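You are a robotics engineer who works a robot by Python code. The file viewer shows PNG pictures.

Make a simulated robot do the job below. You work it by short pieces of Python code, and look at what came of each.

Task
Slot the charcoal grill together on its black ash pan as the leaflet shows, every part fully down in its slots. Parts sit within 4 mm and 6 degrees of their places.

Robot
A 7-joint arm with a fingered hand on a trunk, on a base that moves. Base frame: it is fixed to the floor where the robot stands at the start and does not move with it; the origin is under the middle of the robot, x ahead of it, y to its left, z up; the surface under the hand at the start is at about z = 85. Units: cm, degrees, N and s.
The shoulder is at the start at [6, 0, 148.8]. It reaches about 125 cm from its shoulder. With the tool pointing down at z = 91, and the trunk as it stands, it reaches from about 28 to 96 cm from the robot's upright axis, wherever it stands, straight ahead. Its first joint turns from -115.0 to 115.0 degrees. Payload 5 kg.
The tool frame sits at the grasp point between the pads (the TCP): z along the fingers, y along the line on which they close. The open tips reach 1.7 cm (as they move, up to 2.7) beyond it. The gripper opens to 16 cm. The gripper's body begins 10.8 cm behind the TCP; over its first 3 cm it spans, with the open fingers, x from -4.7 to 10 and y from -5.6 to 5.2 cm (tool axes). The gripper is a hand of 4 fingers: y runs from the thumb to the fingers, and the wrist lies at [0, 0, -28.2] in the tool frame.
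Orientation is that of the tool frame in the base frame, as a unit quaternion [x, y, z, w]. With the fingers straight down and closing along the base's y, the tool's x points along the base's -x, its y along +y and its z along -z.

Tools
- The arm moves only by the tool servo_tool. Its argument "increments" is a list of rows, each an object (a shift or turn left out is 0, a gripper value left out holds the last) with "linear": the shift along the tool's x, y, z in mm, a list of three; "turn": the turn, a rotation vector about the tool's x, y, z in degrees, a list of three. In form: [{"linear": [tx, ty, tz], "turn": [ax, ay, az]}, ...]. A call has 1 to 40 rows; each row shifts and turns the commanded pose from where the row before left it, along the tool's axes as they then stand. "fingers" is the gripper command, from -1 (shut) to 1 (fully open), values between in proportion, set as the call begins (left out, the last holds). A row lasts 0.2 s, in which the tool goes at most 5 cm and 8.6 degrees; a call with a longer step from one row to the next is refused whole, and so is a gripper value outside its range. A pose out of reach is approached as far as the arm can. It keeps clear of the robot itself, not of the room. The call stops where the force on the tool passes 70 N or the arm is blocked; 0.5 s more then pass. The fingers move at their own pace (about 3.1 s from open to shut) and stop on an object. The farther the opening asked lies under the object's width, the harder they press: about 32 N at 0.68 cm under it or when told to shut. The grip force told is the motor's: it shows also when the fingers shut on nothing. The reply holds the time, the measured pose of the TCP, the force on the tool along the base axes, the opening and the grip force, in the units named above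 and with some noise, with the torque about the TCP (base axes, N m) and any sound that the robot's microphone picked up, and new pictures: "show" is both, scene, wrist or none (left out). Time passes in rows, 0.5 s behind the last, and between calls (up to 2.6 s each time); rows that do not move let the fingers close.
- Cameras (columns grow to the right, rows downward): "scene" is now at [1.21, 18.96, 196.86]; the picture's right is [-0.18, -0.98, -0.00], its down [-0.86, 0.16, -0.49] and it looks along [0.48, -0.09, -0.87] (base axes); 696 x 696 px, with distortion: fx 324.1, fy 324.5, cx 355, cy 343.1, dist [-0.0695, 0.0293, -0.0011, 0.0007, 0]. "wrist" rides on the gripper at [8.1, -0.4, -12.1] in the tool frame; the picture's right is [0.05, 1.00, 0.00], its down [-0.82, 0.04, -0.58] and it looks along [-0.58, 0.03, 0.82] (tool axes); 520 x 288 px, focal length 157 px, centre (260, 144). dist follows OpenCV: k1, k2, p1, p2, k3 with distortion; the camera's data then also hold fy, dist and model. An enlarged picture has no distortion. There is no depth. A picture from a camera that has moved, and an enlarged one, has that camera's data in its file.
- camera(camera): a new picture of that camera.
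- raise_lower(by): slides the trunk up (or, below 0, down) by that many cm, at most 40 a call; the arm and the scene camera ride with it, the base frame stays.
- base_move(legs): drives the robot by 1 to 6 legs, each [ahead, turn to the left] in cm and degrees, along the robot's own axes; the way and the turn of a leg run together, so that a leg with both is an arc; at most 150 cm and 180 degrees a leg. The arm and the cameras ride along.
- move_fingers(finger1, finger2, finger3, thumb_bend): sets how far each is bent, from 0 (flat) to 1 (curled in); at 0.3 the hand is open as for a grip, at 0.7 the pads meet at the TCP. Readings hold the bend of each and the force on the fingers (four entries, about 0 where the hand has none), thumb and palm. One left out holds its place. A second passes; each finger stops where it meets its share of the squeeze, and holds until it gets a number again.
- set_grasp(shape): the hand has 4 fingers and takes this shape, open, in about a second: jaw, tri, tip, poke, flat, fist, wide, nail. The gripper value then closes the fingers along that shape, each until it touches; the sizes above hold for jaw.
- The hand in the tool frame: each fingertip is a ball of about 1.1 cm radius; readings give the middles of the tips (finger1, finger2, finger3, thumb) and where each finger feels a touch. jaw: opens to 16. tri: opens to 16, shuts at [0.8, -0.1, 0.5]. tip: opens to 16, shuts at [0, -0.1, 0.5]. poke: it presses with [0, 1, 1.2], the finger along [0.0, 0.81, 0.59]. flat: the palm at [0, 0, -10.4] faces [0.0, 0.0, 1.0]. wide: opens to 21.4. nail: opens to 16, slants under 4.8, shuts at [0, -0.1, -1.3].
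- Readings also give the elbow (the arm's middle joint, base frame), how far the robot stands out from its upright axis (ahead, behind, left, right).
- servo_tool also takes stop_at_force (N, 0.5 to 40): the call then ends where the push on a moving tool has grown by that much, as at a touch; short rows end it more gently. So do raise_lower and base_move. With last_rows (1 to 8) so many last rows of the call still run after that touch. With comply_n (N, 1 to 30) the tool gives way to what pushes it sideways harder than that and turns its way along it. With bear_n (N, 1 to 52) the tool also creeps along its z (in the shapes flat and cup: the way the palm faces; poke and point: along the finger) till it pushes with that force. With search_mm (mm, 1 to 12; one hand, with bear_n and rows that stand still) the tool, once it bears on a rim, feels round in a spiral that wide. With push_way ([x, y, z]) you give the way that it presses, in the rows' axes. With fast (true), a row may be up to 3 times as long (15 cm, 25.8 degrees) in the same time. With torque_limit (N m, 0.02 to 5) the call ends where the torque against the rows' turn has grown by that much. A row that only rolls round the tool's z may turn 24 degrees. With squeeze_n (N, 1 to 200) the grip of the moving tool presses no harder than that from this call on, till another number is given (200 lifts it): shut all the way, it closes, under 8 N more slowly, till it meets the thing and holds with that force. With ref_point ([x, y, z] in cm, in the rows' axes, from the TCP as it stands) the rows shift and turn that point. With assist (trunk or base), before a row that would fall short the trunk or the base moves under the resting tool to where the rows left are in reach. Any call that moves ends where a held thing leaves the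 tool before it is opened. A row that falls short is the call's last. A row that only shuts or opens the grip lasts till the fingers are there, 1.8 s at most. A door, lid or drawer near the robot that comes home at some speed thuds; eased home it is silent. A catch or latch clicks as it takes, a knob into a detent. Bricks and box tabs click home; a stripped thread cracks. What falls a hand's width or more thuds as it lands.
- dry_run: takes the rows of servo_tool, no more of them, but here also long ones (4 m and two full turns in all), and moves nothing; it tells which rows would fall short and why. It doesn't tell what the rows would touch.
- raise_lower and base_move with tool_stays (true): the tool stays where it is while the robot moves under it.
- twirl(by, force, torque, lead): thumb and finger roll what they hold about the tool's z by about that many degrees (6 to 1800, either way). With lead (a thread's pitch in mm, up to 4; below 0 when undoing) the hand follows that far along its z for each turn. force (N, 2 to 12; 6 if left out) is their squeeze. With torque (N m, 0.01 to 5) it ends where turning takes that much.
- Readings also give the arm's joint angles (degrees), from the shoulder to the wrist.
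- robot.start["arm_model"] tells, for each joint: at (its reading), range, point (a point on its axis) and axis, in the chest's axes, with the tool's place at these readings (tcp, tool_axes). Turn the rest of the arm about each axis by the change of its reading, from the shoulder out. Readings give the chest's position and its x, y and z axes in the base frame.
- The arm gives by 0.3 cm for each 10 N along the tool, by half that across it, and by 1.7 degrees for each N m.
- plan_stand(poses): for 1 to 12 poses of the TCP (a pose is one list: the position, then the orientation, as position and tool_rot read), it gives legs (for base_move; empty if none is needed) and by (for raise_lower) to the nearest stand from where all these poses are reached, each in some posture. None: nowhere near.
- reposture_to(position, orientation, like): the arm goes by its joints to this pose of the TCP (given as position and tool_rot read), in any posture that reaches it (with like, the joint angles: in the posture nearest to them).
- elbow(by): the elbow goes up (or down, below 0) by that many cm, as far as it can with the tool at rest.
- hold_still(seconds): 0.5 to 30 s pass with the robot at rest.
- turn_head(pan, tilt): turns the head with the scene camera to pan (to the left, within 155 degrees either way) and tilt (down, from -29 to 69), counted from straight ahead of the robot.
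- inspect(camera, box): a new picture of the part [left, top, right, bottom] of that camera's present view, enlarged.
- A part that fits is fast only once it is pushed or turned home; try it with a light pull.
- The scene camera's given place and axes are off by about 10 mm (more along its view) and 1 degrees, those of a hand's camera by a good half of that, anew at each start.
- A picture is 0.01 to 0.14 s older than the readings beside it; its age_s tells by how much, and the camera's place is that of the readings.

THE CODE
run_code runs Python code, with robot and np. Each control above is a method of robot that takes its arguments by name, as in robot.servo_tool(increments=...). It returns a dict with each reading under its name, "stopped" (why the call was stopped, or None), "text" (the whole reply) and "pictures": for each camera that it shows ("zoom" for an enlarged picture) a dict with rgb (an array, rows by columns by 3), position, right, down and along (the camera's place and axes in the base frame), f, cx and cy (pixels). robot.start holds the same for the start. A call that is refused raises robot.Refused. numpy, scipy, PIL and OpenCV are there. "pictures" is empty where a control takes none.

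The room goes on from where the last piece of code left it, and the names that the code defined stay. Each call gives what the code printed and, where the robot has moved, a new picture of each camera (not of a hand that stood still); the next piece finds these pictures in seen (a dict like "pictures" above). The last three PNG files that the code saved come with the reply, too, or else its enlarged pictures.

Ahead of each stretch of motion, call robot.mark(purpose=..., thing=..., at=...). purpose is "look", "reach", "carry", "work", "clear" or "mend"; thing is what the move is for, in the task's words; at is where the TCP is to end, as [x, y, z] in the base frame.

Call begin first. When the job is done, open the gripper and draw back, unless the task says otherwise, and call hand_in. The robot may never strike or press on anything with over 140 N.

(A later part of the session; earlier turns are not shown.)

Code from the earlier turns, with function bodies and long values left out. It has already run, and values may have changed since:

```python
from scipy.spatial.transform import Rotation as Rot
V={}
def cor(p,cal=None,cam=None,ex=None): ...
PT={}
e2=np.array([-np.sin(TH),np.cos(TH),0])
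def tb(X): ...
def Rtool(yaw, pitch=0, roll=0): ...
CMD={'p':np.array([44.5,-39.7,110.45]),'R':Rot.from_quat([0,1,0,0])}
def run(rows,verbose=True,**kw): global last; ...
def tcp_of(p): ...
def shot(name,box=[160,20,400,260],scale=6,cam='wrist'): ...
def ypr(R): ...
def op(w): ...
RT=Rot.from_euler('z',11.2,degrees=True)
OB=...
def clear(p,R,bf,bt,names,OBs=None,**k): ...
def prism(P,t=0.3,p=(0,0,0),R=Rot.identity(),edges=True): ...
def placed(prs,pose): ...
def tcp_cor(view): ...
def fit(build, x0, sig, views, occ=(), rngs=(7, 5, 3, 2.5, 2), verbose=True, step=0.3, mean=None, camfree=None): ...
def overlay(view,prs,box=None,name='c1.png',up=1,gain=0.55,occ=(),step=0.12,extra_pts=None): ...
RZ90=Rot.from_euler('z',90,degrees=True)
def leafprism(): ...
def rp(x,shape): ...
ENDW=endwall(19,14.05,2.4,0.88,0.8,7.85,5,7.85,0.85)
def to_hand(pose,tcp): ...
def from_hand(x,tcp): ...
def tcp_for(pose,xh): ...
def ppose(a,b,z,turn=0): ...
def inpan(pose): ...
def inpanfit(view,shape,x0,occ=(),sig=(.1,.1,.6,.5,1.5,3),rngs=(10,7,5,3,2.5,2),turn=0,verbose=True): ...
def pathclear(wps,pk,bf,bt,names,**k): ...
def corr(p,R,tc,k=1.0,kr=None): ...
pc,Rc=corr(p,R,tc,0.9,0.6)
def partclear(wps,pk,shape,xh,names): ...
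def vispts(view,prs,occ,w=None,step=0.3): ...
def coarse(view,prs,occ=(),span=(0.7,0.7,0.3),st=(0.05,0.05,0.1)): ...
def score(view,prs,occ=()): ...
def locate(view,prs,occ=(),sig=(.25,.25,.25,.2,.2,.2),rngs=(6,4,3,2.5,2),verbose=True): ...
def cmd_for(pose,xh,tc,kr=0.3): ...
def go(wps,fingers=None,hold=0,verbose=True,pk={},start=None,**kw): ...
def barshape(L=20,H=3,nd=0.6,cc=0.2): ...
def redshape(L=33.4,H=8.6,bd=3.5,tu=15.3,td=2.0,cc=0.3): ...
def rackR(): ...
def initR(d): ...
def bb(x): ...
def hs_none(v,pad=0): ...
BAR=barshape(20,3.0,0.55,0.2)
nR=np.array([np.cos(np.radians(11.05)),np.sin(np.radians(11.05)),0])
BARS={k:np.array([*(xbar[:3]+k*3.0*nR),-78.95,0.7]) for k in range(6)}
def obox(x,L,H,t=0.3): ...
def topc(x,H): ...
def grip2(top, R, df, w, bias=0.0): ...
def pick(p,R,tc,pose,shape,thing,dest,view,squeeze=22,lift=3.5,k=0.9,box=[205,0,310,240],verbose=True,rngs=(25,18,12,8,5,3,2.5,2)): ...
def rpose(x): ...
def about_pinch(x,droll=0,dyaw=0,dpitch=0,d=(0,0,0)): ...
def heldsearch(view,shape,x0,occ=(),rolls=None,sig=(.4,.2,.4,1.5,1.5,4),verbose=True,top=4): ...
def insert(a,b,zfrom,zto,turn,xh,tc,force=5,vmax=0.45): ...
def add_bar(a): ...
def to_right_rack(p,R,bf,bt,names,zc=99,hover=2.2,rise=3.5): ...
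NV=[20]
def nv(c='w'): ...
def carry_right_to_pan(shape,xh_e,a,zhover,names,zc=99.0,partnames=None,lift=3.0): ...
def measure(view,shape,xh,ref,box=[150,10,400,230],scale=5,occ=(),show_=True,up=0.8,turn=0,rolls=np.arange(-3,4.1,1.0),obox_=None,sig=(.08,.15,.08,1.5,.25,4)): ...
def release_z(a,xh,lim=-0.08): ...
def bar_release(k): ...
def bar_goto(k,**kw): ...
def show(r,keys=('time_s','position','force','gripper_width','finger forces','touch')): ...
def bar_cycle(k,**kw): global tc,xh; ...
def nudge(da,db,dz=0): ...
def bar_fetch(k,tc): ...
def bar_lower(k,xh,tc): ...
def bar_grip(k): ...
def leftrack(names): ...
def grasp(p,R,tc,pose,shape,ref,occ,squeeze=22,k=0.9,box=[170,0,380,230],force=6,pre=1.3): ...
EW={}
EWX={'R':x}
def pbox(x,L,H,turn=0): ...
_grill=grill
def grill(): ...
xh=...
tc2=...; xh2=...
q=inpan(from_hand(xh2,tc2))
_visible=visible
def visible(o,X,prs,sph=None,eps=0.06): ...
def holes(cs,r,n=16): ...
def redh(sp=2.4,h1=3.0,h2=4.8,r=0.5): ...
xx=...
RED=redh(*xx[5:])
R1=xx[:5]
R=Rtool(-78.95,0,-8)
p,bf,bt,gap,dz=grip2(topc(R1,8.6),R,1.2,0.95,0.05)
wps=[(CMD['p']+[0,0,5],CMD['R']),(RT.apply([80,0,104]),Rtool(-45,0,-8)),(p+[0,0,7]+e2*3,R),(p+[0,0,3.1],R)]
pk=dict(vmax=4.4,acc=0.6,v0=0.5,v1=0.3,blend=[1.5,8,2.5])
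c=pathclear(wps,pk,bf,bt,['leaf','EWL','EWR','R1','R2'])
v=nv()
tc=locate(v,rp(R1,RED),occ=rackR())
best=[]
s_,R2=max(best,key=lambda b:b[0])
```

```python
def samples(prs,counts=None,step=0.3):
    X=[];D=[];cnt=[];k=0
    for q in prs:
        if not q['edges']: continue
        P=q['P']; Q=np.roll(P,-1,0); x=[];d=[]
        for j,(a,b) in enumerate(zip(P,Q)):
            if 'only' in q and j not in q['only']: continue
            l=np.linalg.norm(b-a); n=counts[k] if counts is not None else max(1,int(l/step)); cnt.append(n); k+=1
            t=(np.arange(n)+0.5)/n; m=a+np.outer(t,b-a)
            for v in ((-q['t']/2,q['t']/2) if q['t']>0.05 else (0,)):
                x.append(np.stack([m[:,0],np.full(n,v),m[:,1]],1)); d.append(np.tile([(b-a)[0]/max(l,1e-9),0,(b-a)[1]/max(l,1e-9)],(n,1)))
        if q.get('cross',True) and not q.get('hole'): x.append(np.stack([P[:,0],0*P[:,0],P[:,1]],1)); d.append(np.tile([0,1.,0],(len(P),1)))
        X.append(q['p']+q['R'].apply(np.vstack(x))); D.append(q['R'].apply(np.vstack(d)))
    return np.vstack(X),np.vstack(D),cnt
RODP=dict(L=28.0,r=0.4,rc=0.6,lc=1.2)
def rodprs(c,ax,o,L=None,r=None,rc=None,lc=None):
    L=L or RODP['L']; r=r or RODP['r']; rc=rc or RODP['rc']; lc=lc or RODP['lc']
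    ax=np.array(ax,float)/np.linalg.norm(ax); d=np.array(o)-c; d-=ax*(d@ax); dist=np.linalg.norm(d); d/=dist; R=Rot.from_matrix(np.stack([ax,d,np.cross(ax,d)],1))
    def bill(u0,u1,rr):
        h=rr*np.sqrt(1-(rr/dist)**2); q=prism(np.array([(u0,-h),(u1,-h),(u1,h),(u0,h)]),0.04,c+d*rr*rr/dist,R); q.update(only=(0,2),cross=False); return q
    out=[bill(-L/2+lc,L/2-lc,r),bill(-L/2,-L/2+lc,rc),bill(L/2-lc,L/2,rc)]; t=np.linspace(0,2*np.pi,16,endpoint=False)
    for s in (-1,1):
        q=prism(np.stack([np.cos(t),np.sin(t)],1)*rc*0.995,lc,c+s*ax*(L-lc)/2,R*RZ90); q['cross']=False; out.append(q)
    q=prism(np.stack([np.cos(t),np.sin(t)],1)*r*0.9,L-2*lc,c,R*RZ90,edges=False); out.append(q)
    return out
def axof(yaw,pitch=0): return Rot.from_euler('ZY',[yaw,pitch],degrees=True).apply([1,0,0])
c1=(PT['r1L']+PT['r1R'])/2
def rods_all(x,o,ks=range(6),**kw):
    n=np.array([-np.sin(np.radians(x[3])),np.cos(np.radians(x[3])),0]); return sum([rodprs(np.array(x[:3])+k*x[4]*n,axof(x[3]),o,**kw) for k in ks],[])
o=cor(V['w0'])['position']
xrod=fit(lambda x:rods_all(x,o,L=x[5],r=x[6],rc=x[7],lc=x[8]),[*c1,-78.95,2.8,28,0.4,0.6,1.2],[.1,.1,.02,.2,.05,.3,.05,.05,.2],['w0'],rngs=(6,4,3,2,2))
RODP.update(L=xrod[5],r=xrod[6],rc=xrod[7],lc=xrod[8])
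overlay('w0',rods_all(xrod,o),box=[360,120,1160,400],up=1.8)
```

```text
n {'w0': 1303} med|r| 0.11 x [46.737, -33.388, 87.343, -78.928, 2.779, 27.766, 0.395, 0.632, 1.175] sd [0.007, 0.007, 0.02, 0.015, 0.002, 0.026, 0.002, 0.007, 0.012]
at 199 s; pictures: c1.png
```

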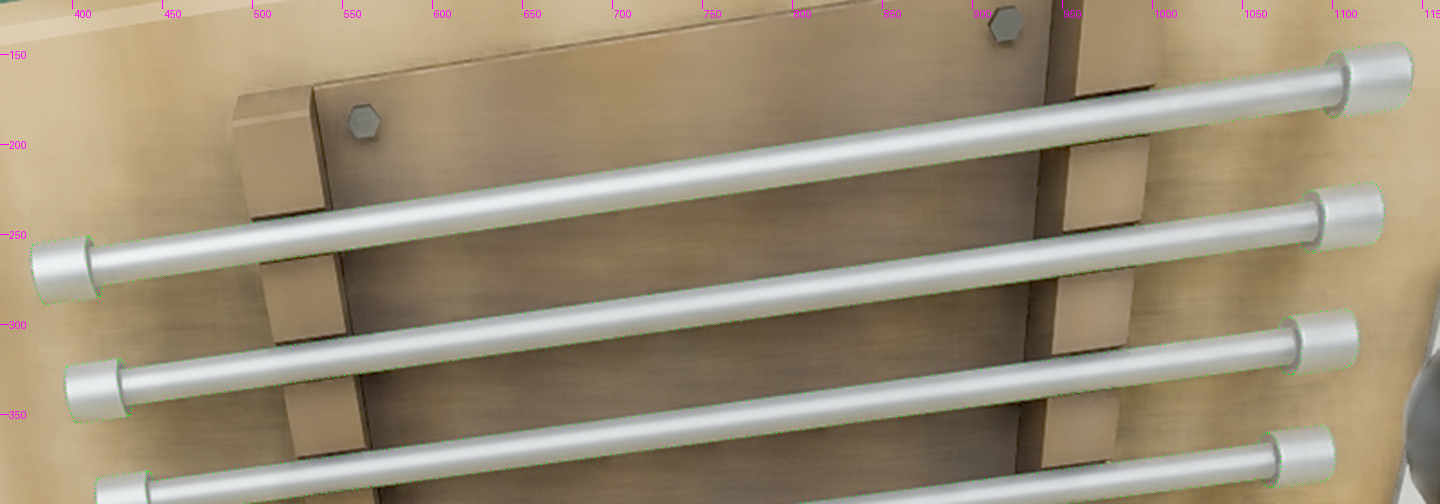

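```python
def locate(view,prs,occ=(),sig=(.25,.25,.25,.2,.2,.2),rngs=(6,4,3,2.5,2),verbose=True,ex0=None,span=(0.45,0.45,0.25)):
    if ex0 is None:
        yaw=ypr(tcp_of(V[view])[1])[0] if V[view]['cam']=='wrist' else 0
        ex0=[-0.15,0.17,-0.06,-0.05,-0.1,0.] if yaw<-40 else [-0.2,-0.1,0.0,0,-0.15,0.]
    V[view]['ex']=np.array(ex0,float); d,sc=coarse(view,prs,occ,span=span,st=(0.05,0.05,0.0833)); V[view]['ex'][:3]-=d
    fit(lambda x:prs,[],[],[view],occ=occ,rngs=rngs,camfree=list(sig),verbose=verbose)
    p_,R_=tcp_cor(view)
    if verbose: print('  score %.2f'%score(view,prs,occ),'tcp',p_,ypr(R_),'tcp-cmd',p_-CMD['p'])
    return p_,R_
def rodsref(view,ks=range(6)): return rods_all(xrod,cor(V[view])['position'],ks)
v=nv(); shot(v,[0,0,340,235],5)
tc=locate(v,rp(R1,RED)+rodsref(v),occ=rackR(),span=(0.3,0.3,0.25))
best=[]
for d in (3.9,4.1,4.3,4.5):
  for ro in (-1.7,0,1.7):
    x=fit(lambda x:rp(x,RED),[*(R1[:3]+nR*d),-78.95,ro],[.15,.15,.03,.2,1.5],[v],occ=rackR()+rp(R1,RED),rngs=(7,4,3,2),verbose=False); best.append((score(v,rp(x,RED),rackR()+rp(R1,RED)),x))
s_,R2=max(best,key=lambda b:b[0]); print(s_,R2,tb(R2[:3])-tb(R1[:3])); OB['R2']=obox(R2,33.4,8.6)
overlay(v,rp(R1,RED)+rp(R2,RED)+rodsref(v),occ=rackR(),up=0.8)
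```

```text
n {'w59': 853} med|r| 0.29 x [-0.215, 0.145, 0.245, -0.087, -0.182, 0.033] sd [0.015, 0.019, 0.013, 0.024, 0.035, 0.019]
  score 0.81 tcp [ 82.73 -26.2   97.06] [-79.2   -0.21   7.98] tcp-cmd [-0.16  0.06  0.64]
0.8204175602242413 [ 86.94 -25.51  85.56 -78.97  -0.12] [ 3.96 -0.05  0.02]
at 199 s; pictures: c1.png
```

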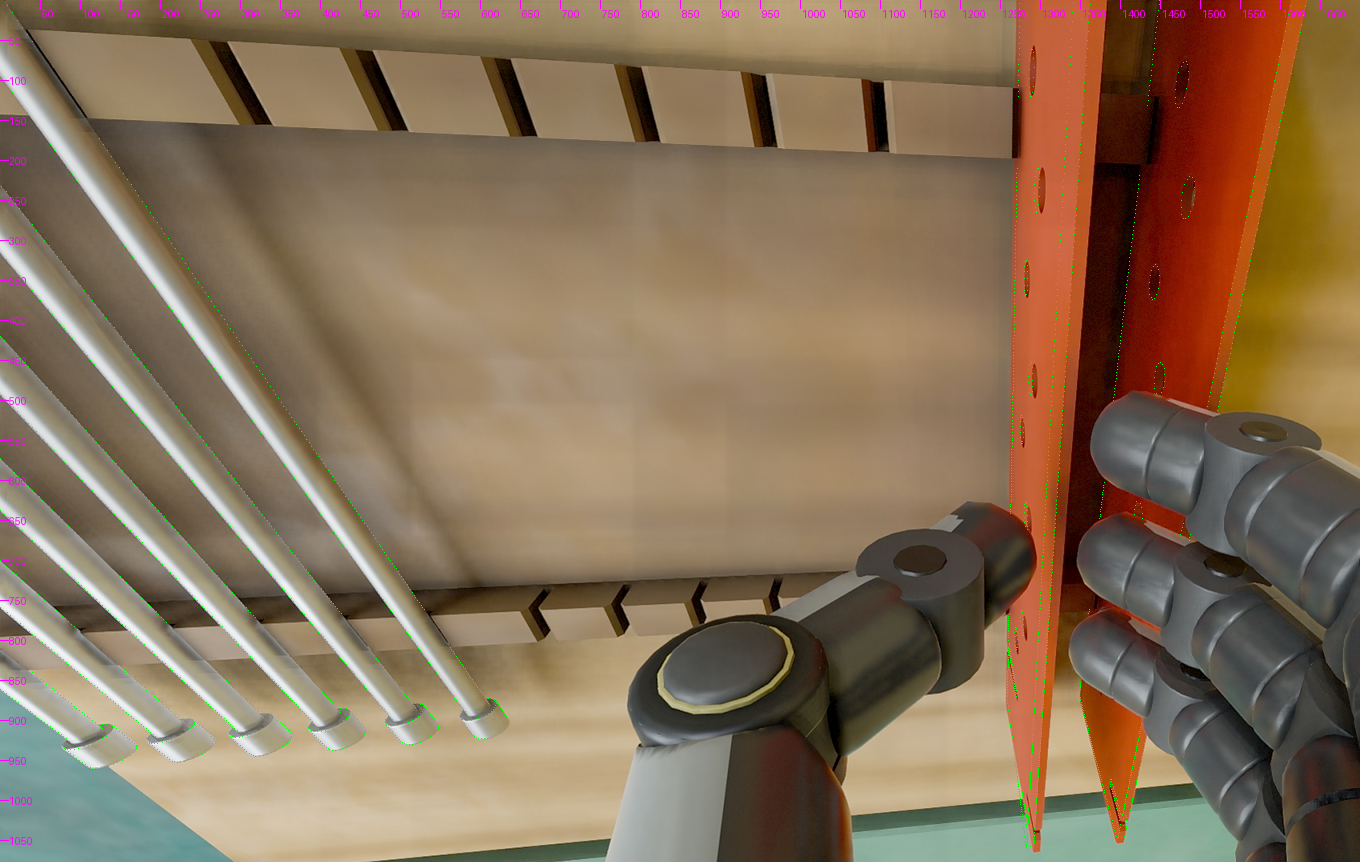

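```python
tc=(tc[0]-[0,0,0.2],tc[1])
R=Rtool(-78.95,0,-10); p,bf,bt,gap,dz=grip2(topc(R1,8.6),R,1.05,0.95,0.05); print(clear(p,R,bf,bt,['R2']))
xh=grasp(p,R,tc,rpose(R1),RED,rp(R2,RED),rackR(),squeeze=200,pre=2.0,box=[200,0,350,240])
v='w%d'%NV[0]
xh,prs=heldsearch(v,RED,xh,occ=rackR(),rolls=np.arange(-2,2.1,0.5),sig=(.4,.2,.4,1,.3,3))
overlay(v,prs+rp(R2,RED),occ=rackR(),up=0.9)
```

```text
{'R2': 0.17}
stopped: None | ypr [-79.07   0.16  10.29] | time_s 200.6 | position [83.19, -26.22, 93.26] | force [-0.1, -0.2, -0.5] | gripper_width 0.92 | finger forces [0.3, 0.0, 0.1, 0.0, 0.1, 0.1]
   cmd [ 83.02 -26.32  93.02] err [0.17 0.1  0.24] rot err [ 0.1  -0.26 -0.24]
stopped: None | ypr [-79.07   0.08  10.2 ] | time_s 201.6 | position [83.17, -26.29, 93.25] | force [-0.9, -0.1, 0.0] | gripper_width 0.01 | finger forces [4.8, 5.7, 5.6, 0.1, 16.4, 0.0] | touch [[2.93, 0.03, 0.41], [0.0, 0.11, 0.57], [-3.08, 0.08, 0.51], [0.02, -0.22, 0.54]]
n {'w60': 126} med|r| 0.28 x [-0.387, 0.24, -0.058, -0.006, -0.036, 0.106] sd [0.052, 0.052, 0.054, 0.135, 0.143, 0.087]
  score 0.48 tcp [ 82.77 -26.16  93.23] [-79.06   0.2   10.14] tcp-cmd [-0.25  0.17  0.2 ]
in hand from rack pose [-0.15 -1.11  7.62  0.15 -0.18 -9.92]
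n {'w60': 281} med|r| 0.34 x [-0.191, -1.357, 7.637, 0.2, -0.114, -10.69] sd [0.031, 0.015, 0.041, 0.022, 0.136, 0.114]
score 0.73
n {'w60': 395} med|r| 0.15 x [-0.059, -1.442, 7.634, 0.228, 0.127, -11.271] sd [0.014, 0.004, 0.026, 0.014, 0.104, 0.046]
  held scores [0.93, 0.93, 0.93, 0.93]
at 202 s; pictures: scene, wrist, c1.png
```

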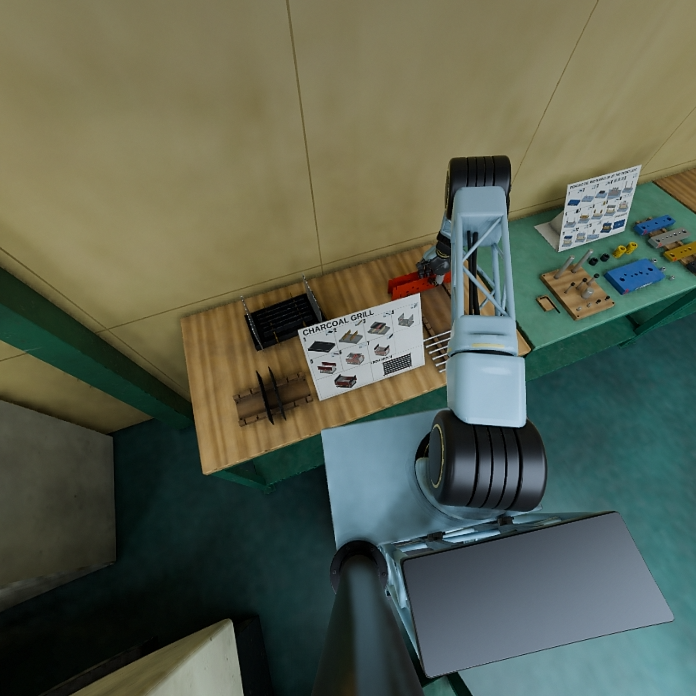

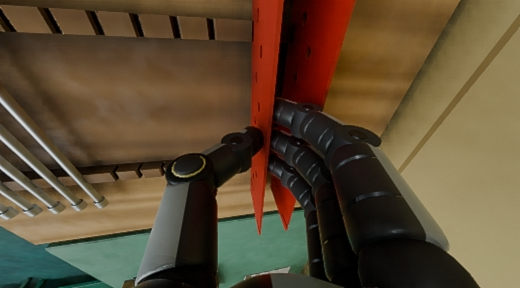

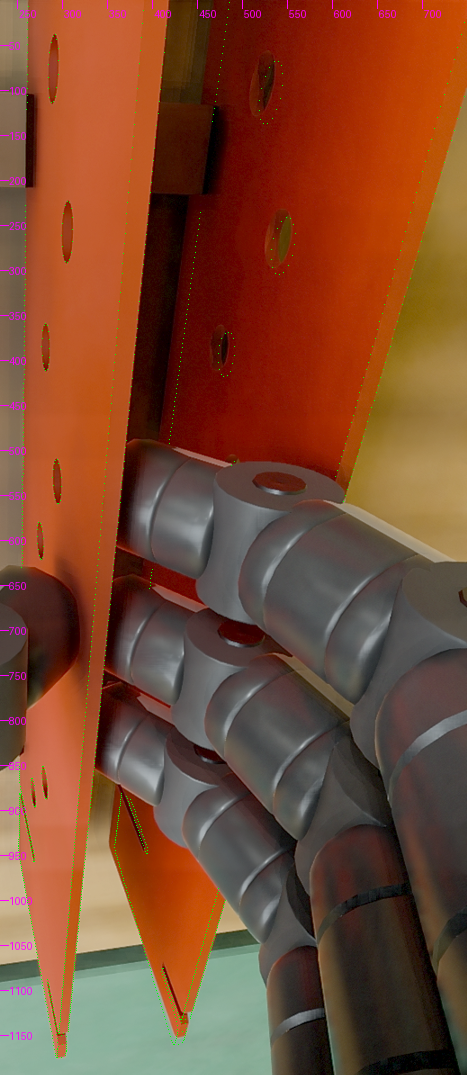

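```python
ZRED=0.53+14.05-5-3.55; ZT=14.58
def carry_red(a,xh,names):
    xe=about_pinch(xh,min(1.5,-9.3-xh[5]) if xh[5]<-9.3 else 0)
    tgt,Rg=tcp_for(ppose(a,0,ZT+1.0,-90),xe); P=CMD['p']; d0=tb(P)[0]; dt=tb(tgt)[0]; print(tgt,ypr(Rg))
    wps=[(P+[0,0,6],CMD['R']),(RT.apply([d0,-33,109.5]),CMD['R']),(RT.apply([dt,tb(tgt)[1]-4,110]),Rg),(tgt+[0,0,1.2],Rg),(tgt,Rg)]
    pk=dict(vmax=3.4,acc=0.3,v0=0.3,v1=0.3,blend=[2.5,5,2,0.6])
    c=pathclear(wps,pk,0.7,0.7,['leaf']); c2=partclear(wps,pk,RED,xe,names)
    assert c['leaf']>4 and min(c2.values())>0.8
    r=go(wps,pk=pk,hold=2)
    return measure(nv(),RED,xe,grill(),box=[130,0,400,240],scale=5,rolls=np.arange(-2,3.1,0.5),sig=(.3,.3,.2,1.5,0.6,4),up=0.8,turn=-90)
robot.mark(purpose='carry',thing='first red side wall',at=[float(x) for x in tcp_for(ppose(7.85,0,ZRED,-90),xh)[0]])
xh,tc=carry_red(7.85,xh,['leaf','R2','EWL','EWR'])
```

```text
[ 84.6   37.06 108.27] [-75.48  -0.08   9.77]
rows 34 clearance {'leaf': 10.6}
part clearance {'leaf': 16.39, 'R2': 3.49, 'EWL': 1.04, 'EWR': 1.0}
stopped: None | ypr [-75.82  -0.17   9.87] | time_s 208.9 | position [84.86, 37.18, 108.39] | force [-0.3, -0.6, -6.0] | gripper_width 0.01 | finger forces [8.4, 9.7, 8.6, 0.1, 26.7, 0.0] | touch [[3.03, 0.05, 0.47], [-0.02, 0.1, 0.51], [-3.01, 0.09, 0.46], [-0.05, -0.2, 0.51]]
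   cmd [ 84.6   37.06 108.27] err [0.26 0.12 0.12] rot err [-0.06 -0.12 -0.35]
n {'w61': 2088} med|r| 0.31 x [-0.086, 0.102, -0.06, -0.074, 0.238, -0.007] sd [0.021, 0.025, 0.013, 0.046, 0.039, 0.015]
  score 0.92 tcp [ 84.73  37.16 108.43] [-75.83  -0.18   9.58] tcp-cmd [0.13 0.1  0.16]
n {'w61': 410} med|r| 0.15 x [-0.096, -1.165, 7.669, -0.075, -0.182, -9.269] sd [0.017, 0.004, 0.031, 0.015, 0.123, 0.045]
held score 0.95 part in pan [ 8.06  0.01 15.76 -0.71 -0.34  0.31]
at 209 s; pictures: scene, wrist, c1.png
```

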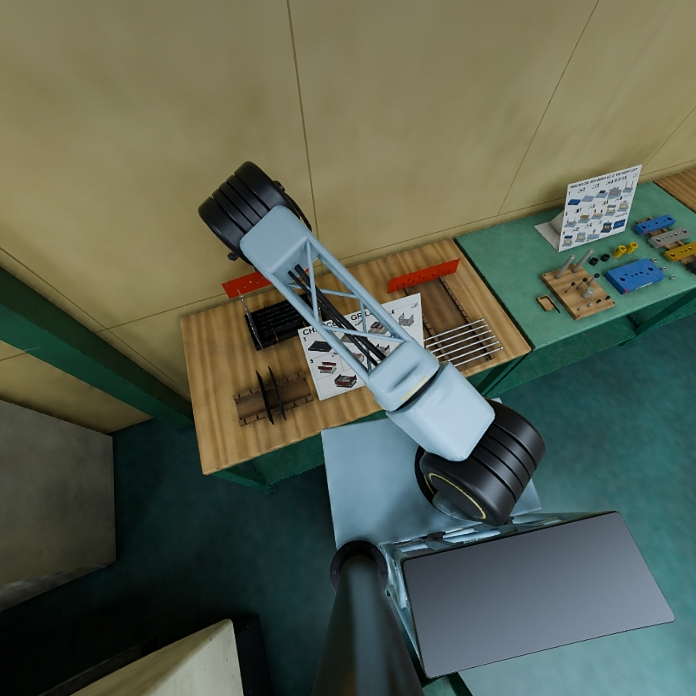

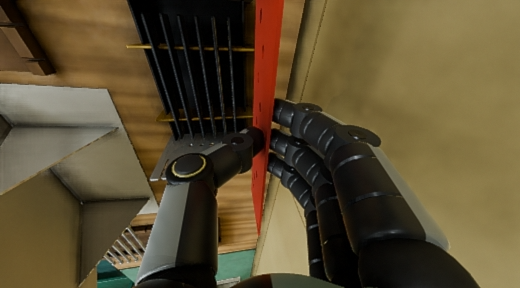

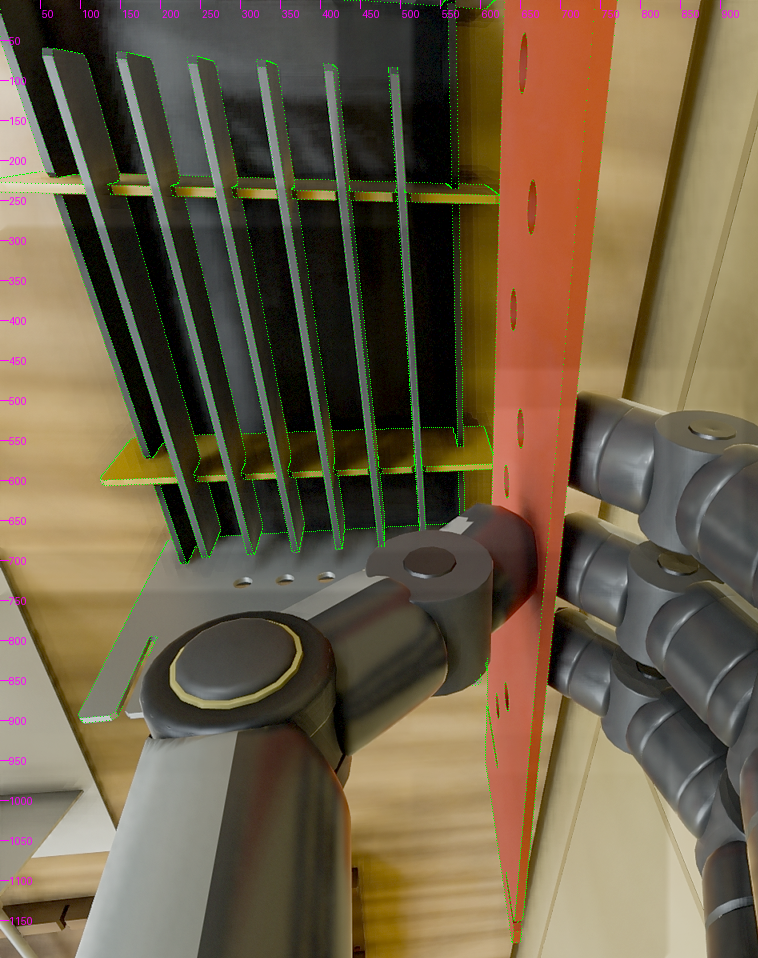

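```python
r=insert(7.85,0,ZT+0.2,ZRED-0.3,-90,xh,tc,force=8,vmax=0.5)
xh2,tc2=measure(nv(),RED,xh,grill(),box=[130,0,400,240],scale=5,rolls=np.arange(-2,3.1,0.5),sig=(.3,.3,.2,1.5,0.6,4),up=0.8,turn=-90)
```

```text
stopped: None | ypr [-75.16   0.02   9.25] | time_s 213.5 | position [84.73, 36.98, 98.59] | force [-0.8, -0.4, -0.1] | gripper_width 0.01 | finger forces [8.6, 10.6, 9.9, 0.0, 29.6, 0.1] | touch [[3.05, 0.17, 0.46], [0.04, 0.14, 0.47], [-2.97, 0.14, 0.51], [-0.04, -0.17, 0.48]]
   cmd [84.44 36.96 98.24] err [0.29 0.02 0.35] rot err [-0.25  0.23 -0.15]
part z by reading 5.96 aim 5.73
n {'w62': 1469} med|r| 0.36 x [-0.024, 0.136, -0.026, -0.182, 0.135, 0.108] sd [0.012, 0.014, 0.01, 0.037, 0.031, 0.014]
  score 0.90 tcp [84.61 37.07 98.68] [-75.26   0.09   9.08] tcp-cmd [0.17 0.11 0.43]
n {'w62': 348} med|r| 0.16 x [-0.07, -1.106, 7.68, -0.018, 0.043, -8.846] sd [0.017, 0.005, 0.032, 0.018, 0.135, 0.051]
held score 0.92 part in pan [ 7.92  0.01  6.   -0.04  0.13  0.24]
at 214 s; pictures: scene, wrist, c1.png
```

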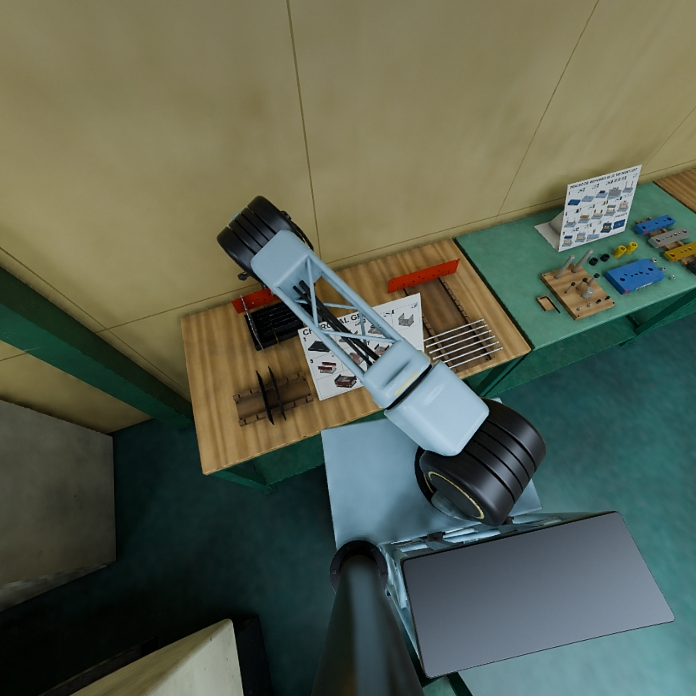

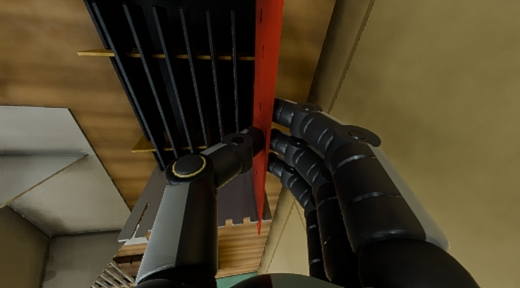

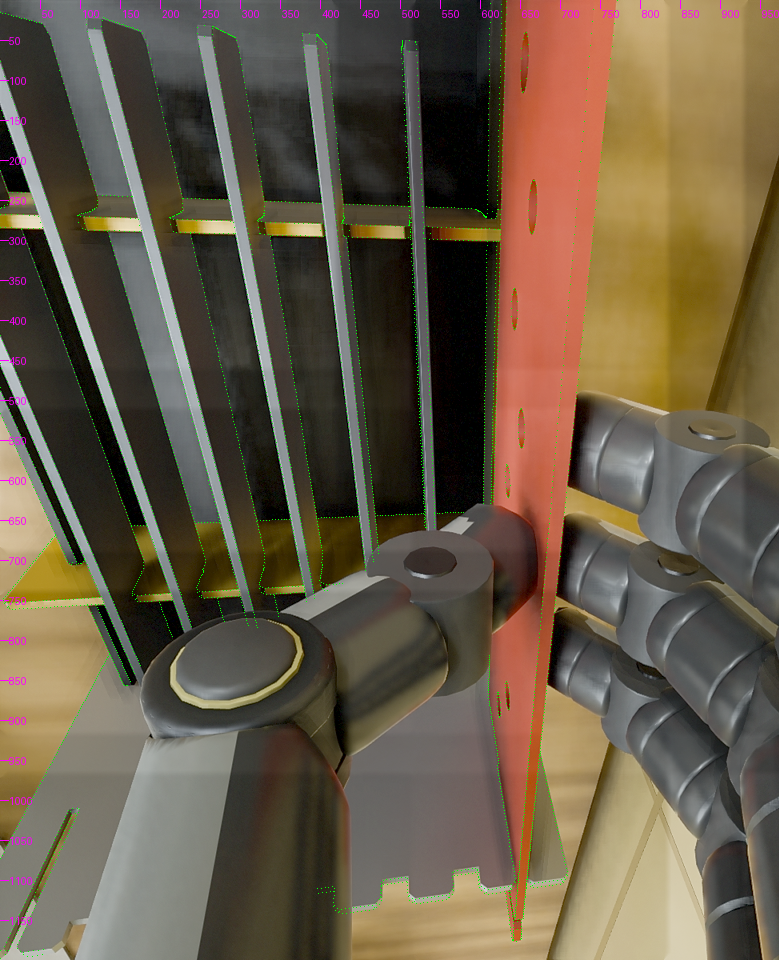

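```python
RW={}; RWX={}
_grill2=grill
def grill(): return _grill2()+sum(RW.values(),[])
def red_release(key,a,thing,w=1.3):
    robot.mark(purpose='clear',thing=thing,at=[float(x) for x in CMD['p']+[0,0,4]])
    r=run([{},{}],fingers=op(w))
    v=nv(); shot(v,[130,0,420,240],5); tc=locate(v,grill(),occ=placed(RED,ppose(a,0,ZRED,-90)))
    best=[]
    for da in (-0.06,0,0.06):
        x,prs=inpanfit(v,RED,[a+da,0,ZRED,0,0,0],occ=grill(),turn=-90,sig=(.08,.08,.3,.2,.3,1),rngs=(5,4,3,2),verbose=False); best.append((score(v,prs,grill()),x,prs))
    s_,x,prs=max(best,key=lambda b:b[0]); print('score %.2f'%s_,x); RW[key]=prs; RWX[key]=x; OB['RW'+key]=pbox(x,33.4,8.6,-90); return x
x=red_release('F',7.85,'first red side wall')
R=Rtool(-78.95,0,-8); p,bf,bt,gap,dz=grip2(topc(R2,8.6),R,1.25,1.3,0.0)
wps=[(CMD['p']+[0,0,5],CMD['R']),(RT.apply([87,0,103.5]),Rtool(-77,0,-8)),(p+[0,0,7]+e2*4,R),(p+[0,0,3.1],R)]
pk=dict(vmax=4.4,acc=0.6,v0=0.5,v1=0.3,blend=[1.5,8,2.5])
c=pathclear(wps,pk,bf,bt,['leaf','RWF','EWR','R2'])
assert c['EWR']>1.5 and c['R2']>0.5 and abs(x[2]-ZRED)<0.2
robot.mark(purpose='reach',thing='second red side wall',at=[float(x) for x in p])
r=go(wps,pk=pk,hold=1)
v=nv(); shot(v,[0,0,300,235],5)
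tc=locate(v,rp(R2,RED)+rodsref(v),occ=rackR(),span=(0.3,0.3,0.25))
overlay(v,rp(R2,RED)+rodsref(v),occ=rackR(),up=0.6)
```

```text
stopped: None | ypr [-75.34  -0.14   9.39] | time_s 215.9 | position [84.73, 36.98, 98.64] | force [0.4, 0.4, -1.0] | gripper_width 1.28 | finger forces [0.0, 0.0, 0.1, 0.0, 0.0, 0.0]
n {'w63': 1429} med|r| 0.39 x [-0.058, 0.132, -0.023, -0.14, 0.053, 0.073] sd [0.011, 0.014, 0.011, 0.038, 0.028, 0.014]
  score 0.89 tcp [84.59 37.07 98.73] [-75.35   0.05   9.21] tcp-cmd [0.15 0.11 0.49]
score 0.94 [ 7.89 -0.02  6.   -0.08  0.1  -0.14]
rows 24 clearance {'leaf': 14.51, 'RWF': 0.22, 'EWR': 1.42, 'R2': 1.02}
Traceback (most recent call last):
  File "code77", line 17, in <module>
    assert c['EWR']>1.5 and c['R2']>0.5 and abs(x[2]-ZRED)<0.2
           ^^^^^^^^^^^^^^^^^^^^^^^^^^^^^^^^^^^^^^^^^^^^^^^^^^^
AssertionError
at 216 s; pictures: scene, wrist, 1133_zoom.png, 1134_zoom.png, 1135_zoom.png
```

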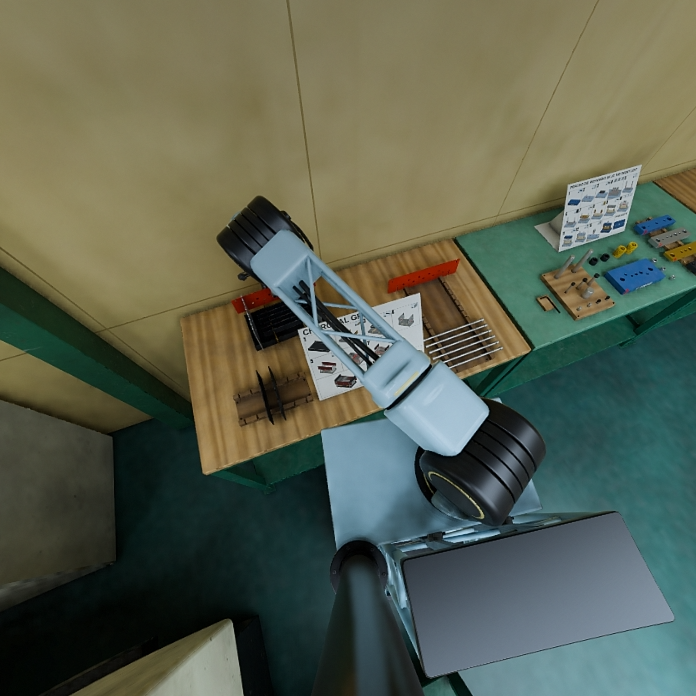

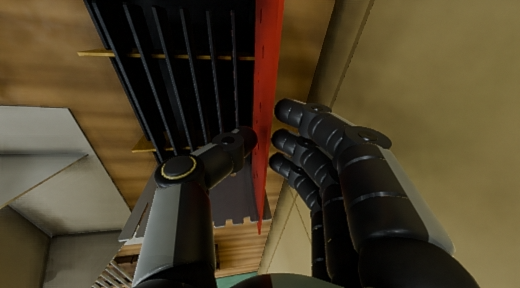

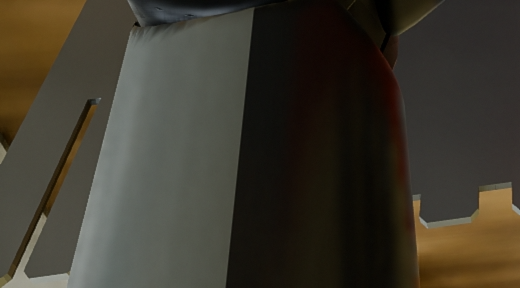

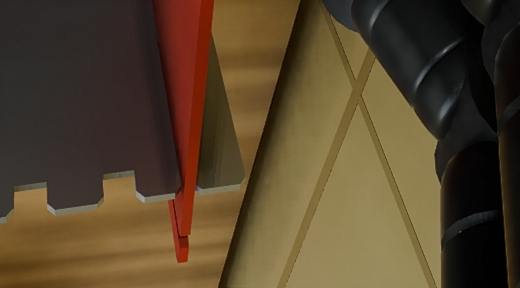

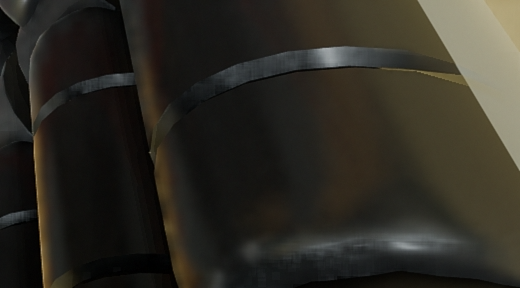

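```python
CMD['p']=CMD['p']+[0.05,0.08,0.3]
wps=[(CMD['p']+[0,0,5.2],CMD['R']),(RT.apply([87,0,104.3]),Rtool(-77,0,-8)),(p+[0,0,7]+e2*4,R),(p+[0,0,3.1],R)]
c=pathclear(wps,pk,bf,bt,['leaf','RWF','EWR','R2'])
assert c['EWR']>1.5 and c['R2']>0.5
robot.mark(purpose='reach',thing='second red side wall',at=[float(x) for x in p])
r=go(wps,pk=pk,hold=1)
v=nv(); shot(v,[0,0,300,235],5)
tc=locate(v,rp(R2,RED)+rodsref(v),occ=rackR(),span=(0.3,0.3,0.25))
overlay(v,rp(R2,RED)+rodsref(v),occ=rackR(),up=0.6)
```

```text
rows 24 clearance {'leaf': 14.52, 'RWF': 0.29, 'EWR': 2.11, 'R2': 1.02}
stopped: None | ypr [-79.26  -0.1    7.98] | time_s 221.2 | position [87.01, -25.46, 96.41] | force [0.0, -0.2, -0.5] | gripper_width 1.28 | finger forces [0.0, 0.0, 0.0, 0.0, 0.0, 0.0]
   cmd [ 86.89 -25.52  96.37] err [0.12 0.06 0.04] rot err [-0.1   0.   -0.31]
n {'w64': 605} med|r| 0.24 x [-0.272, -0.035, -0.092, -0.112, 0.149, -0.027] sd [0.017, 0.02, 0.019, 0.03, 0.045, 0.018]
  score 0.72 tcp [ 86.64 -25.68  96.35] [-79.28  -0.14   7.79] tcp-cmd [-0.26 -0.16 -0.02]
at 221 s; pictures: scene, wrist, c1.png
```

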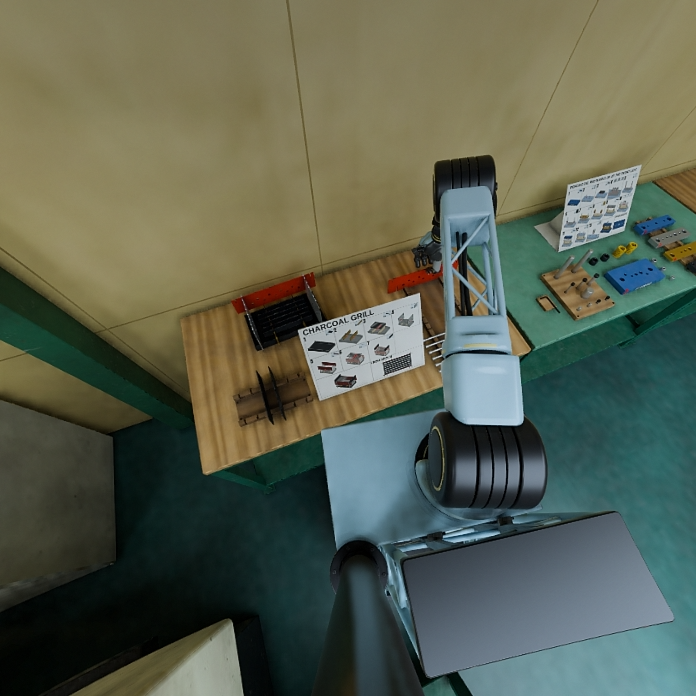

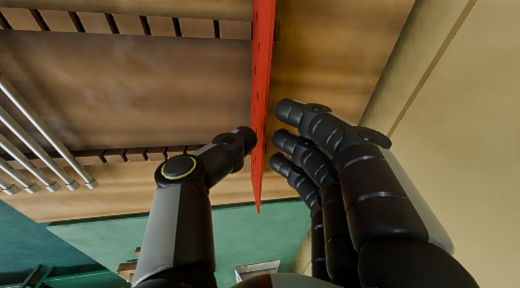

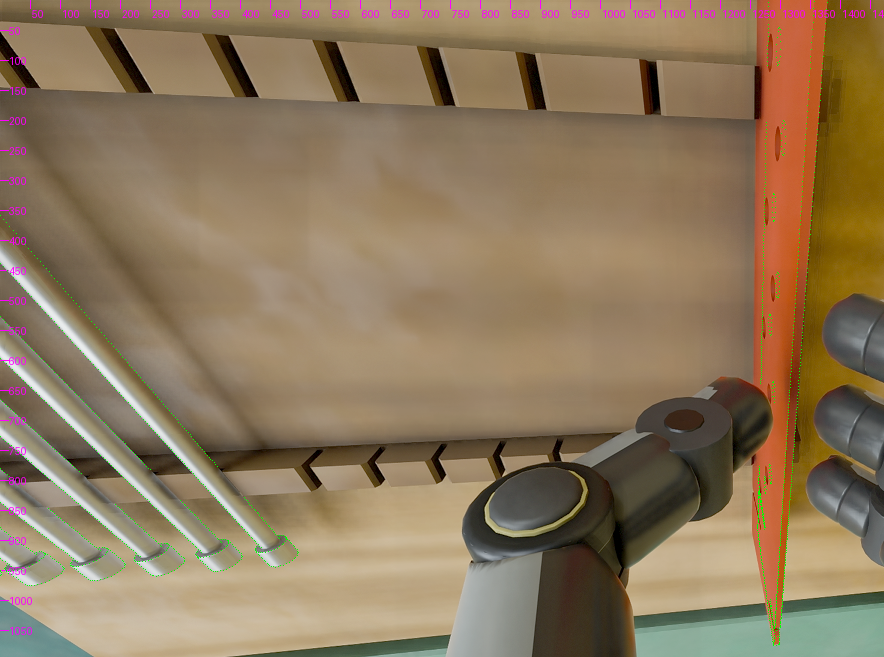

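```python
V[v]['ex']=np.array([-0.1,0.15,-0.06,-0.05,0,0.]); tc=tcp_cor(v)
d,sc=coarse(v,rp(R2,RED),rackR(),span=(0.45,0.3,0.3),st=(0.04,0.1,0.1))
best=[]
for ro in (-1.7,-0.8,0,0.8,1.7):
    x0=R2.copy(); x0[:3]+=d; x0[4]=ro
    x=fit(lambda x:rp(x,RED),x0,[.2,.2,.2,.3,1.5],[v],occ=rackR(),rngs=(8,5,3,2),verbose=False); best.append((score(v,rp(x,RED),rackR()),x))
s_,R2=max(best,key=lambda b:b[0]); print(s_,R2,'tcp',tc[0],tc[0]-CMD['p'])
assert s_>0.8
p,bf,bt,gap,dz=grip2(topc(R2,8.6),R,1.25,1.3,0.0)
pc,Rc=corr(p,R,tc,0.9,0.5)
r=go([(pc+[0,0,2],Rc),(pc,Rc)],stop_at_force=6,pk=dict(vmax=0.5,v0=0.5,v1=0.3,blend=0.3))
assert not r['stopped']
r=run([{}],fingers=-1,squeeze_n=200)
v=nv(); shot(v,[215,0,320,240],6)
xh,prs=heldsearch(v,RED,to_hand(rpose(R2),(p,R)),occ=rackR(),rolls=np.arange(-2,2.1,0.5),sig=(.4,.2,.4,1,.3,3))
assert xh[2]<7.95
robot.mark(purpose='carry',thing='second red side wall',at=[float(x) for x in tcp_for(ppose(-7.85,0,ZRED,-90),xh)[0]])
xh,tc=carry_red(-7.9,xh,['leaf','RWF','EWL','EWR'])
```

```text
0.6739107742228696 [ 87.04 -25.91  85.68 -78.94  -1.53] tcp [ 86.84 -25.48  96.39] [-0.05  0.04  0.02]
Traceback (most recent call last):
  File "code79", line 8, in <module>
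    assert s_>0.8
           ^^^^^^
AssertionError
at 221 s; pictures: none, as the robot has not moved
```

```python
best=[]; R2g=np.array([86.94,-25.51,85.53,-78.97,0])
for dd in (-0.15,0,0.15):
  for ro in (-1.7,0,1.7):
    for dl in (-0.2,0.1):
        x0=R2g.copy(); x0[:3]+=nR*dd+e2*dl; x0[4]=ro
        x=fit(lambda x:rp(x,RED),x0,[.2,.2,.15,.3,1.5],[v],occ=rackR(),rngs=(9,5,3,2),verbose=False); best.append((round(score(v,rp(x,RED),rackR()),2),x))
best.sort(key=lambda b:-b[0]); print(best[:4]); R2=best[0][1]
overlay(v,rp(R2,RED),occ=rackR(),up=1.0)
```

```text
[(0.97, array([ 86.81, -25.56,  85.44, -78.94,  -2.92])), (0.97, array([ 86.81, -25.55,  85.45, -78.94,  -2.92])), (0.97, array([ 86.81, -25.56,  85.45, -78.94,  -2.92])), (0.97, array([ 86.81, -25.55,  85.45, -78.94,  -2.92]))]
at 221 s; pictures: c1.png
```

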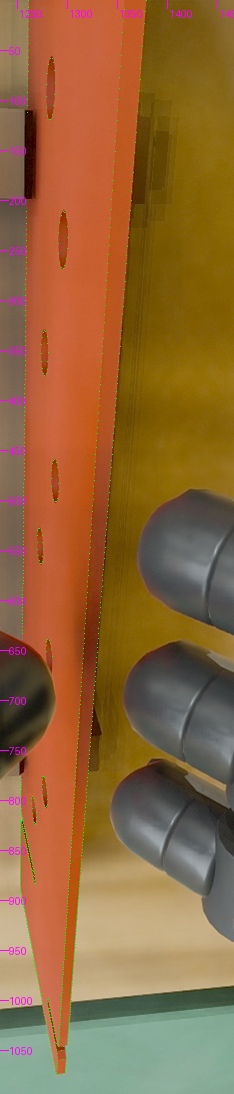

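```python
R=Rtool(-78.95,0,-5.5); p,bf,bt,gap,dz=grip2(topc(R2,8.6),R,1.25,1.3,0.0)
pc,Rc=corr(p,R,tc,0.9,0.5)
r=go([(pc+[0,0,2],Rc),(pc,Rc)],stop_at_force=6,pk=dict(vmax=0.5,v0=0.5,v1=0.3,blend=0.3))
assert not r['stopped']
r=run([{}],fingers=-1,squeeze_n=200)
v=nv(); shot(v,[215,0,320,240],6)
xh,prs=heldsearch(v,RED,to_hand(rpose(R2),(p,R)),occ=rackR(),rolls=np.arange(-2,2.1,0.5),sig=(.4,.2,.4,1,.3,3))
assert xh[2]<7.95
robot.mark(purpose='carry',thing='second red side wall',at=[float(x) for x in tcp_for(ppose(-7.85,0,ZRED,-90),xh)[0]])
xh,tc=carry_red(-7.9,xh,['leaf','RWF','EWL','EWR'])
```

```text
stopped: None | ypr [-79.1    0.2    5.64] | time_s 223.1 | position [87.28, -25.49, 93.09] | force [0.0, -0.1, -0.3] | gripper_width 1.28 | finger forces [0.0, 0.0, 0.0, 0.0, 0.0, 0.1]
   cmd [ 87.24 -25.52  93.2 ] err [ 0.04  0.03 -0.11] rot err [ 0.16 -0.08 -0.3 ]
stopped: None | ypr [-79.1    0.2    5.64] | time_s 224.8 | position [87.41, -25.51, 92.99] | force [0.0, -0.1, -3.7] | gripper_width 0.07 | finger forces [8.5, 9.7, 8.6, 0.0, 26.9, 0.0] | touch [[2.91, -0.03, 0.41], [-0.05, -0.02, 0.47], [-3.05, 0.01, 0.48], [0.01, -0.33, 0.4]]
n {'w65': 399} med|r| 0.16 x [0.012, -1.1, 7.407, 0.257, 0.048, -8.31] sd [0.014, 0.003, 0.025, 0.012, 0.101, 0.036]
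  held scores [0.95, 0.95, 0.95, 0.95]
[ 69.47  32.99 107.99] [-75.49  -0.01   8.31]
rows 33 clearance {'leaf': 6.32}
part clearance {'leaf': 13.23, 'RWF': 13.8, 'EWL': 1.06, 'EWR': 1.03}
stopped: None | ypr [-75.75  -0.2    8.15] | time_s 232.5 | position [69.74, 33.03, 107.78] | force [0.1, 0.5, -7.3] | gripper_width 0.04 | finger forces [9.0, 9.1, 9.0, 0.0, 26.9, 0.0] | touch [[3.01, -0.01, 0.41], [0.01, 0.01, 0.46], [-3.06, -0.1, 0.51], [0.02, -0.34, 0.36]]
   cmd [ 69.47  32.99 107.99] err [ 0.27  0.04 -0.21] rot err [-0.22  0.11 -0.27]
n {'w66': 1324} med|r| 0.34 x [-0.241, 0.168, -0.016, -0.087, -0.013, -0.015] sd [0.024, 0.029, 0.012, 0.049, 0.044, 0.023]
  score 0.83 tcp [ 69.52  33.01 107.93] [-75.72  -0.21   7.92] tcp-cmd [ 0.05  0.01 -0.06]
n {'w66': 403} med|r| 0.22 x [0.011, -1.083, 7.434, 0.214, 0.05, -8.183] sd [0.016, 0.004, 0.03, 0.015, 0.124, 0.045]
held score 0.93 part in pan [-7.88 -0.03 15.49 -0.28 -0.19 -0.27]
at 233 s; pictures: scene, wrist, c1.png
```

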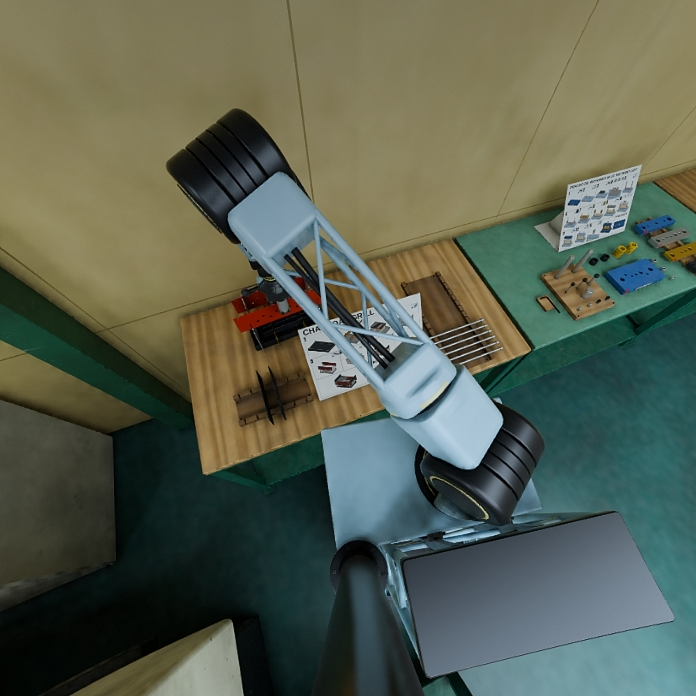

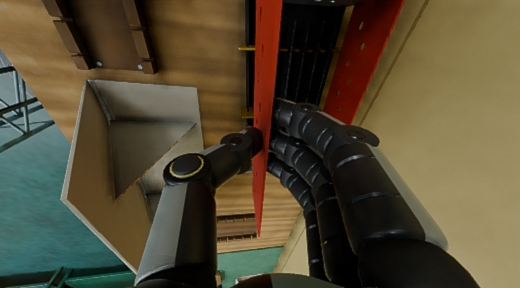

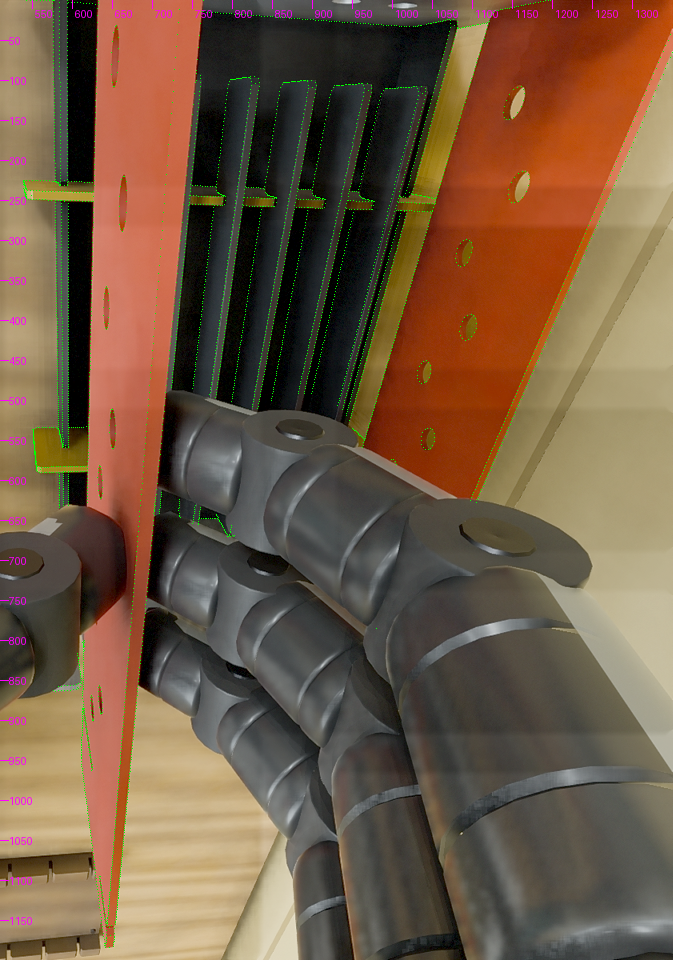

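```python
r=insert(-7.85,0,ZT+0.2,ZRED-0.3,-90,xh,tc,force=8,vmax=0.5)
xh2,tc2=measure(nv(),RED,xh,grill(),box=[200,0,460,240],scale=5,rolls=np.arange(-2,3.1,0.5),sig=(.3,.3,.2,1.5,0.6,4),up=0.8,turn=-90)
q=inpan(from_hand(xh2,tc2))
if q[2]<ZRED+0.15: x=red_release('N',-7.85,'second red side wall',w=1.3)
```

```text
stopped: stopped in row 22: the force on the tool changed by as much  | ypr [-75.58  -0.02   8.58] | time_s 237.7 | position [69.85, 33.04, 98.45] | force [-0.9, -0.6, -3.7] | gripper_width 0.05 | finger forces [9.1, 9.2, 9.4, 0.0, 28.7, 0.0] | touch [[2.97, 0.0, 0.44], [0.0, -0.01, 0.46], [-3.03, 0.19, 0.5], [0.0, -0.28, 0.43]]
   cmd [69.46 32.99 98.66] err [ 0.39  0.05 -0.21] rot err [-0.04 -0.13 -0.18]
part z by reading 6.16 aim 5.73
n {'w67': 1147} med|r| 0.61 x [-0.332, 0.125, -0.087, 0.09, -0.204, 0.155] sd [0.013, 0.016, 0.012, 0.037, 0.037, 0.02]
  score 0.87 tcp [69.52 32.93 98.45] [-75.52   0.11   8.62] tcp-cmd [ 0.05 -0.06 -0.21]
n {'w67': 354} med|r| 0.13 x [0.027, -1.115, 7.432, 0.363, 0.171, -8.469] sd [0.017, 0.004, 0.032, 0.017, 0.133, 0.047]
held score 0.93 part in pan [-7.84 -0.04  6.01  0.09  0.22  0.16]
stopped: None | ypr [-75.58  -0.02   8.58] | time_s 239.2 | position [69.85, 32.99, 98.42] | force [0.3, -0.4, 0.4] | gripper_width 1.24 | finger forces [0.1, 0.1, 0.1, 0.0, 0.1, 0.1]
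n {'w68': 1175} med|r| 0.46 x [-0.315, 0.168, -0.107, -0.063, -0.194, 0.114] sd [0.012, 0.016, 0.012, 0.037, 0.036, 0.018]
  score 0.85 tcp [69.53 32.89 98.42] [-75.58  -0.03   8.62] tcp-cmd [ 0.07 -0.1  -0.24]
score 0.94 [-7.84 -0.02  6.    0.05  0.05  0.07]
at 239 s; pictures: scene, wrist, c1.png
```

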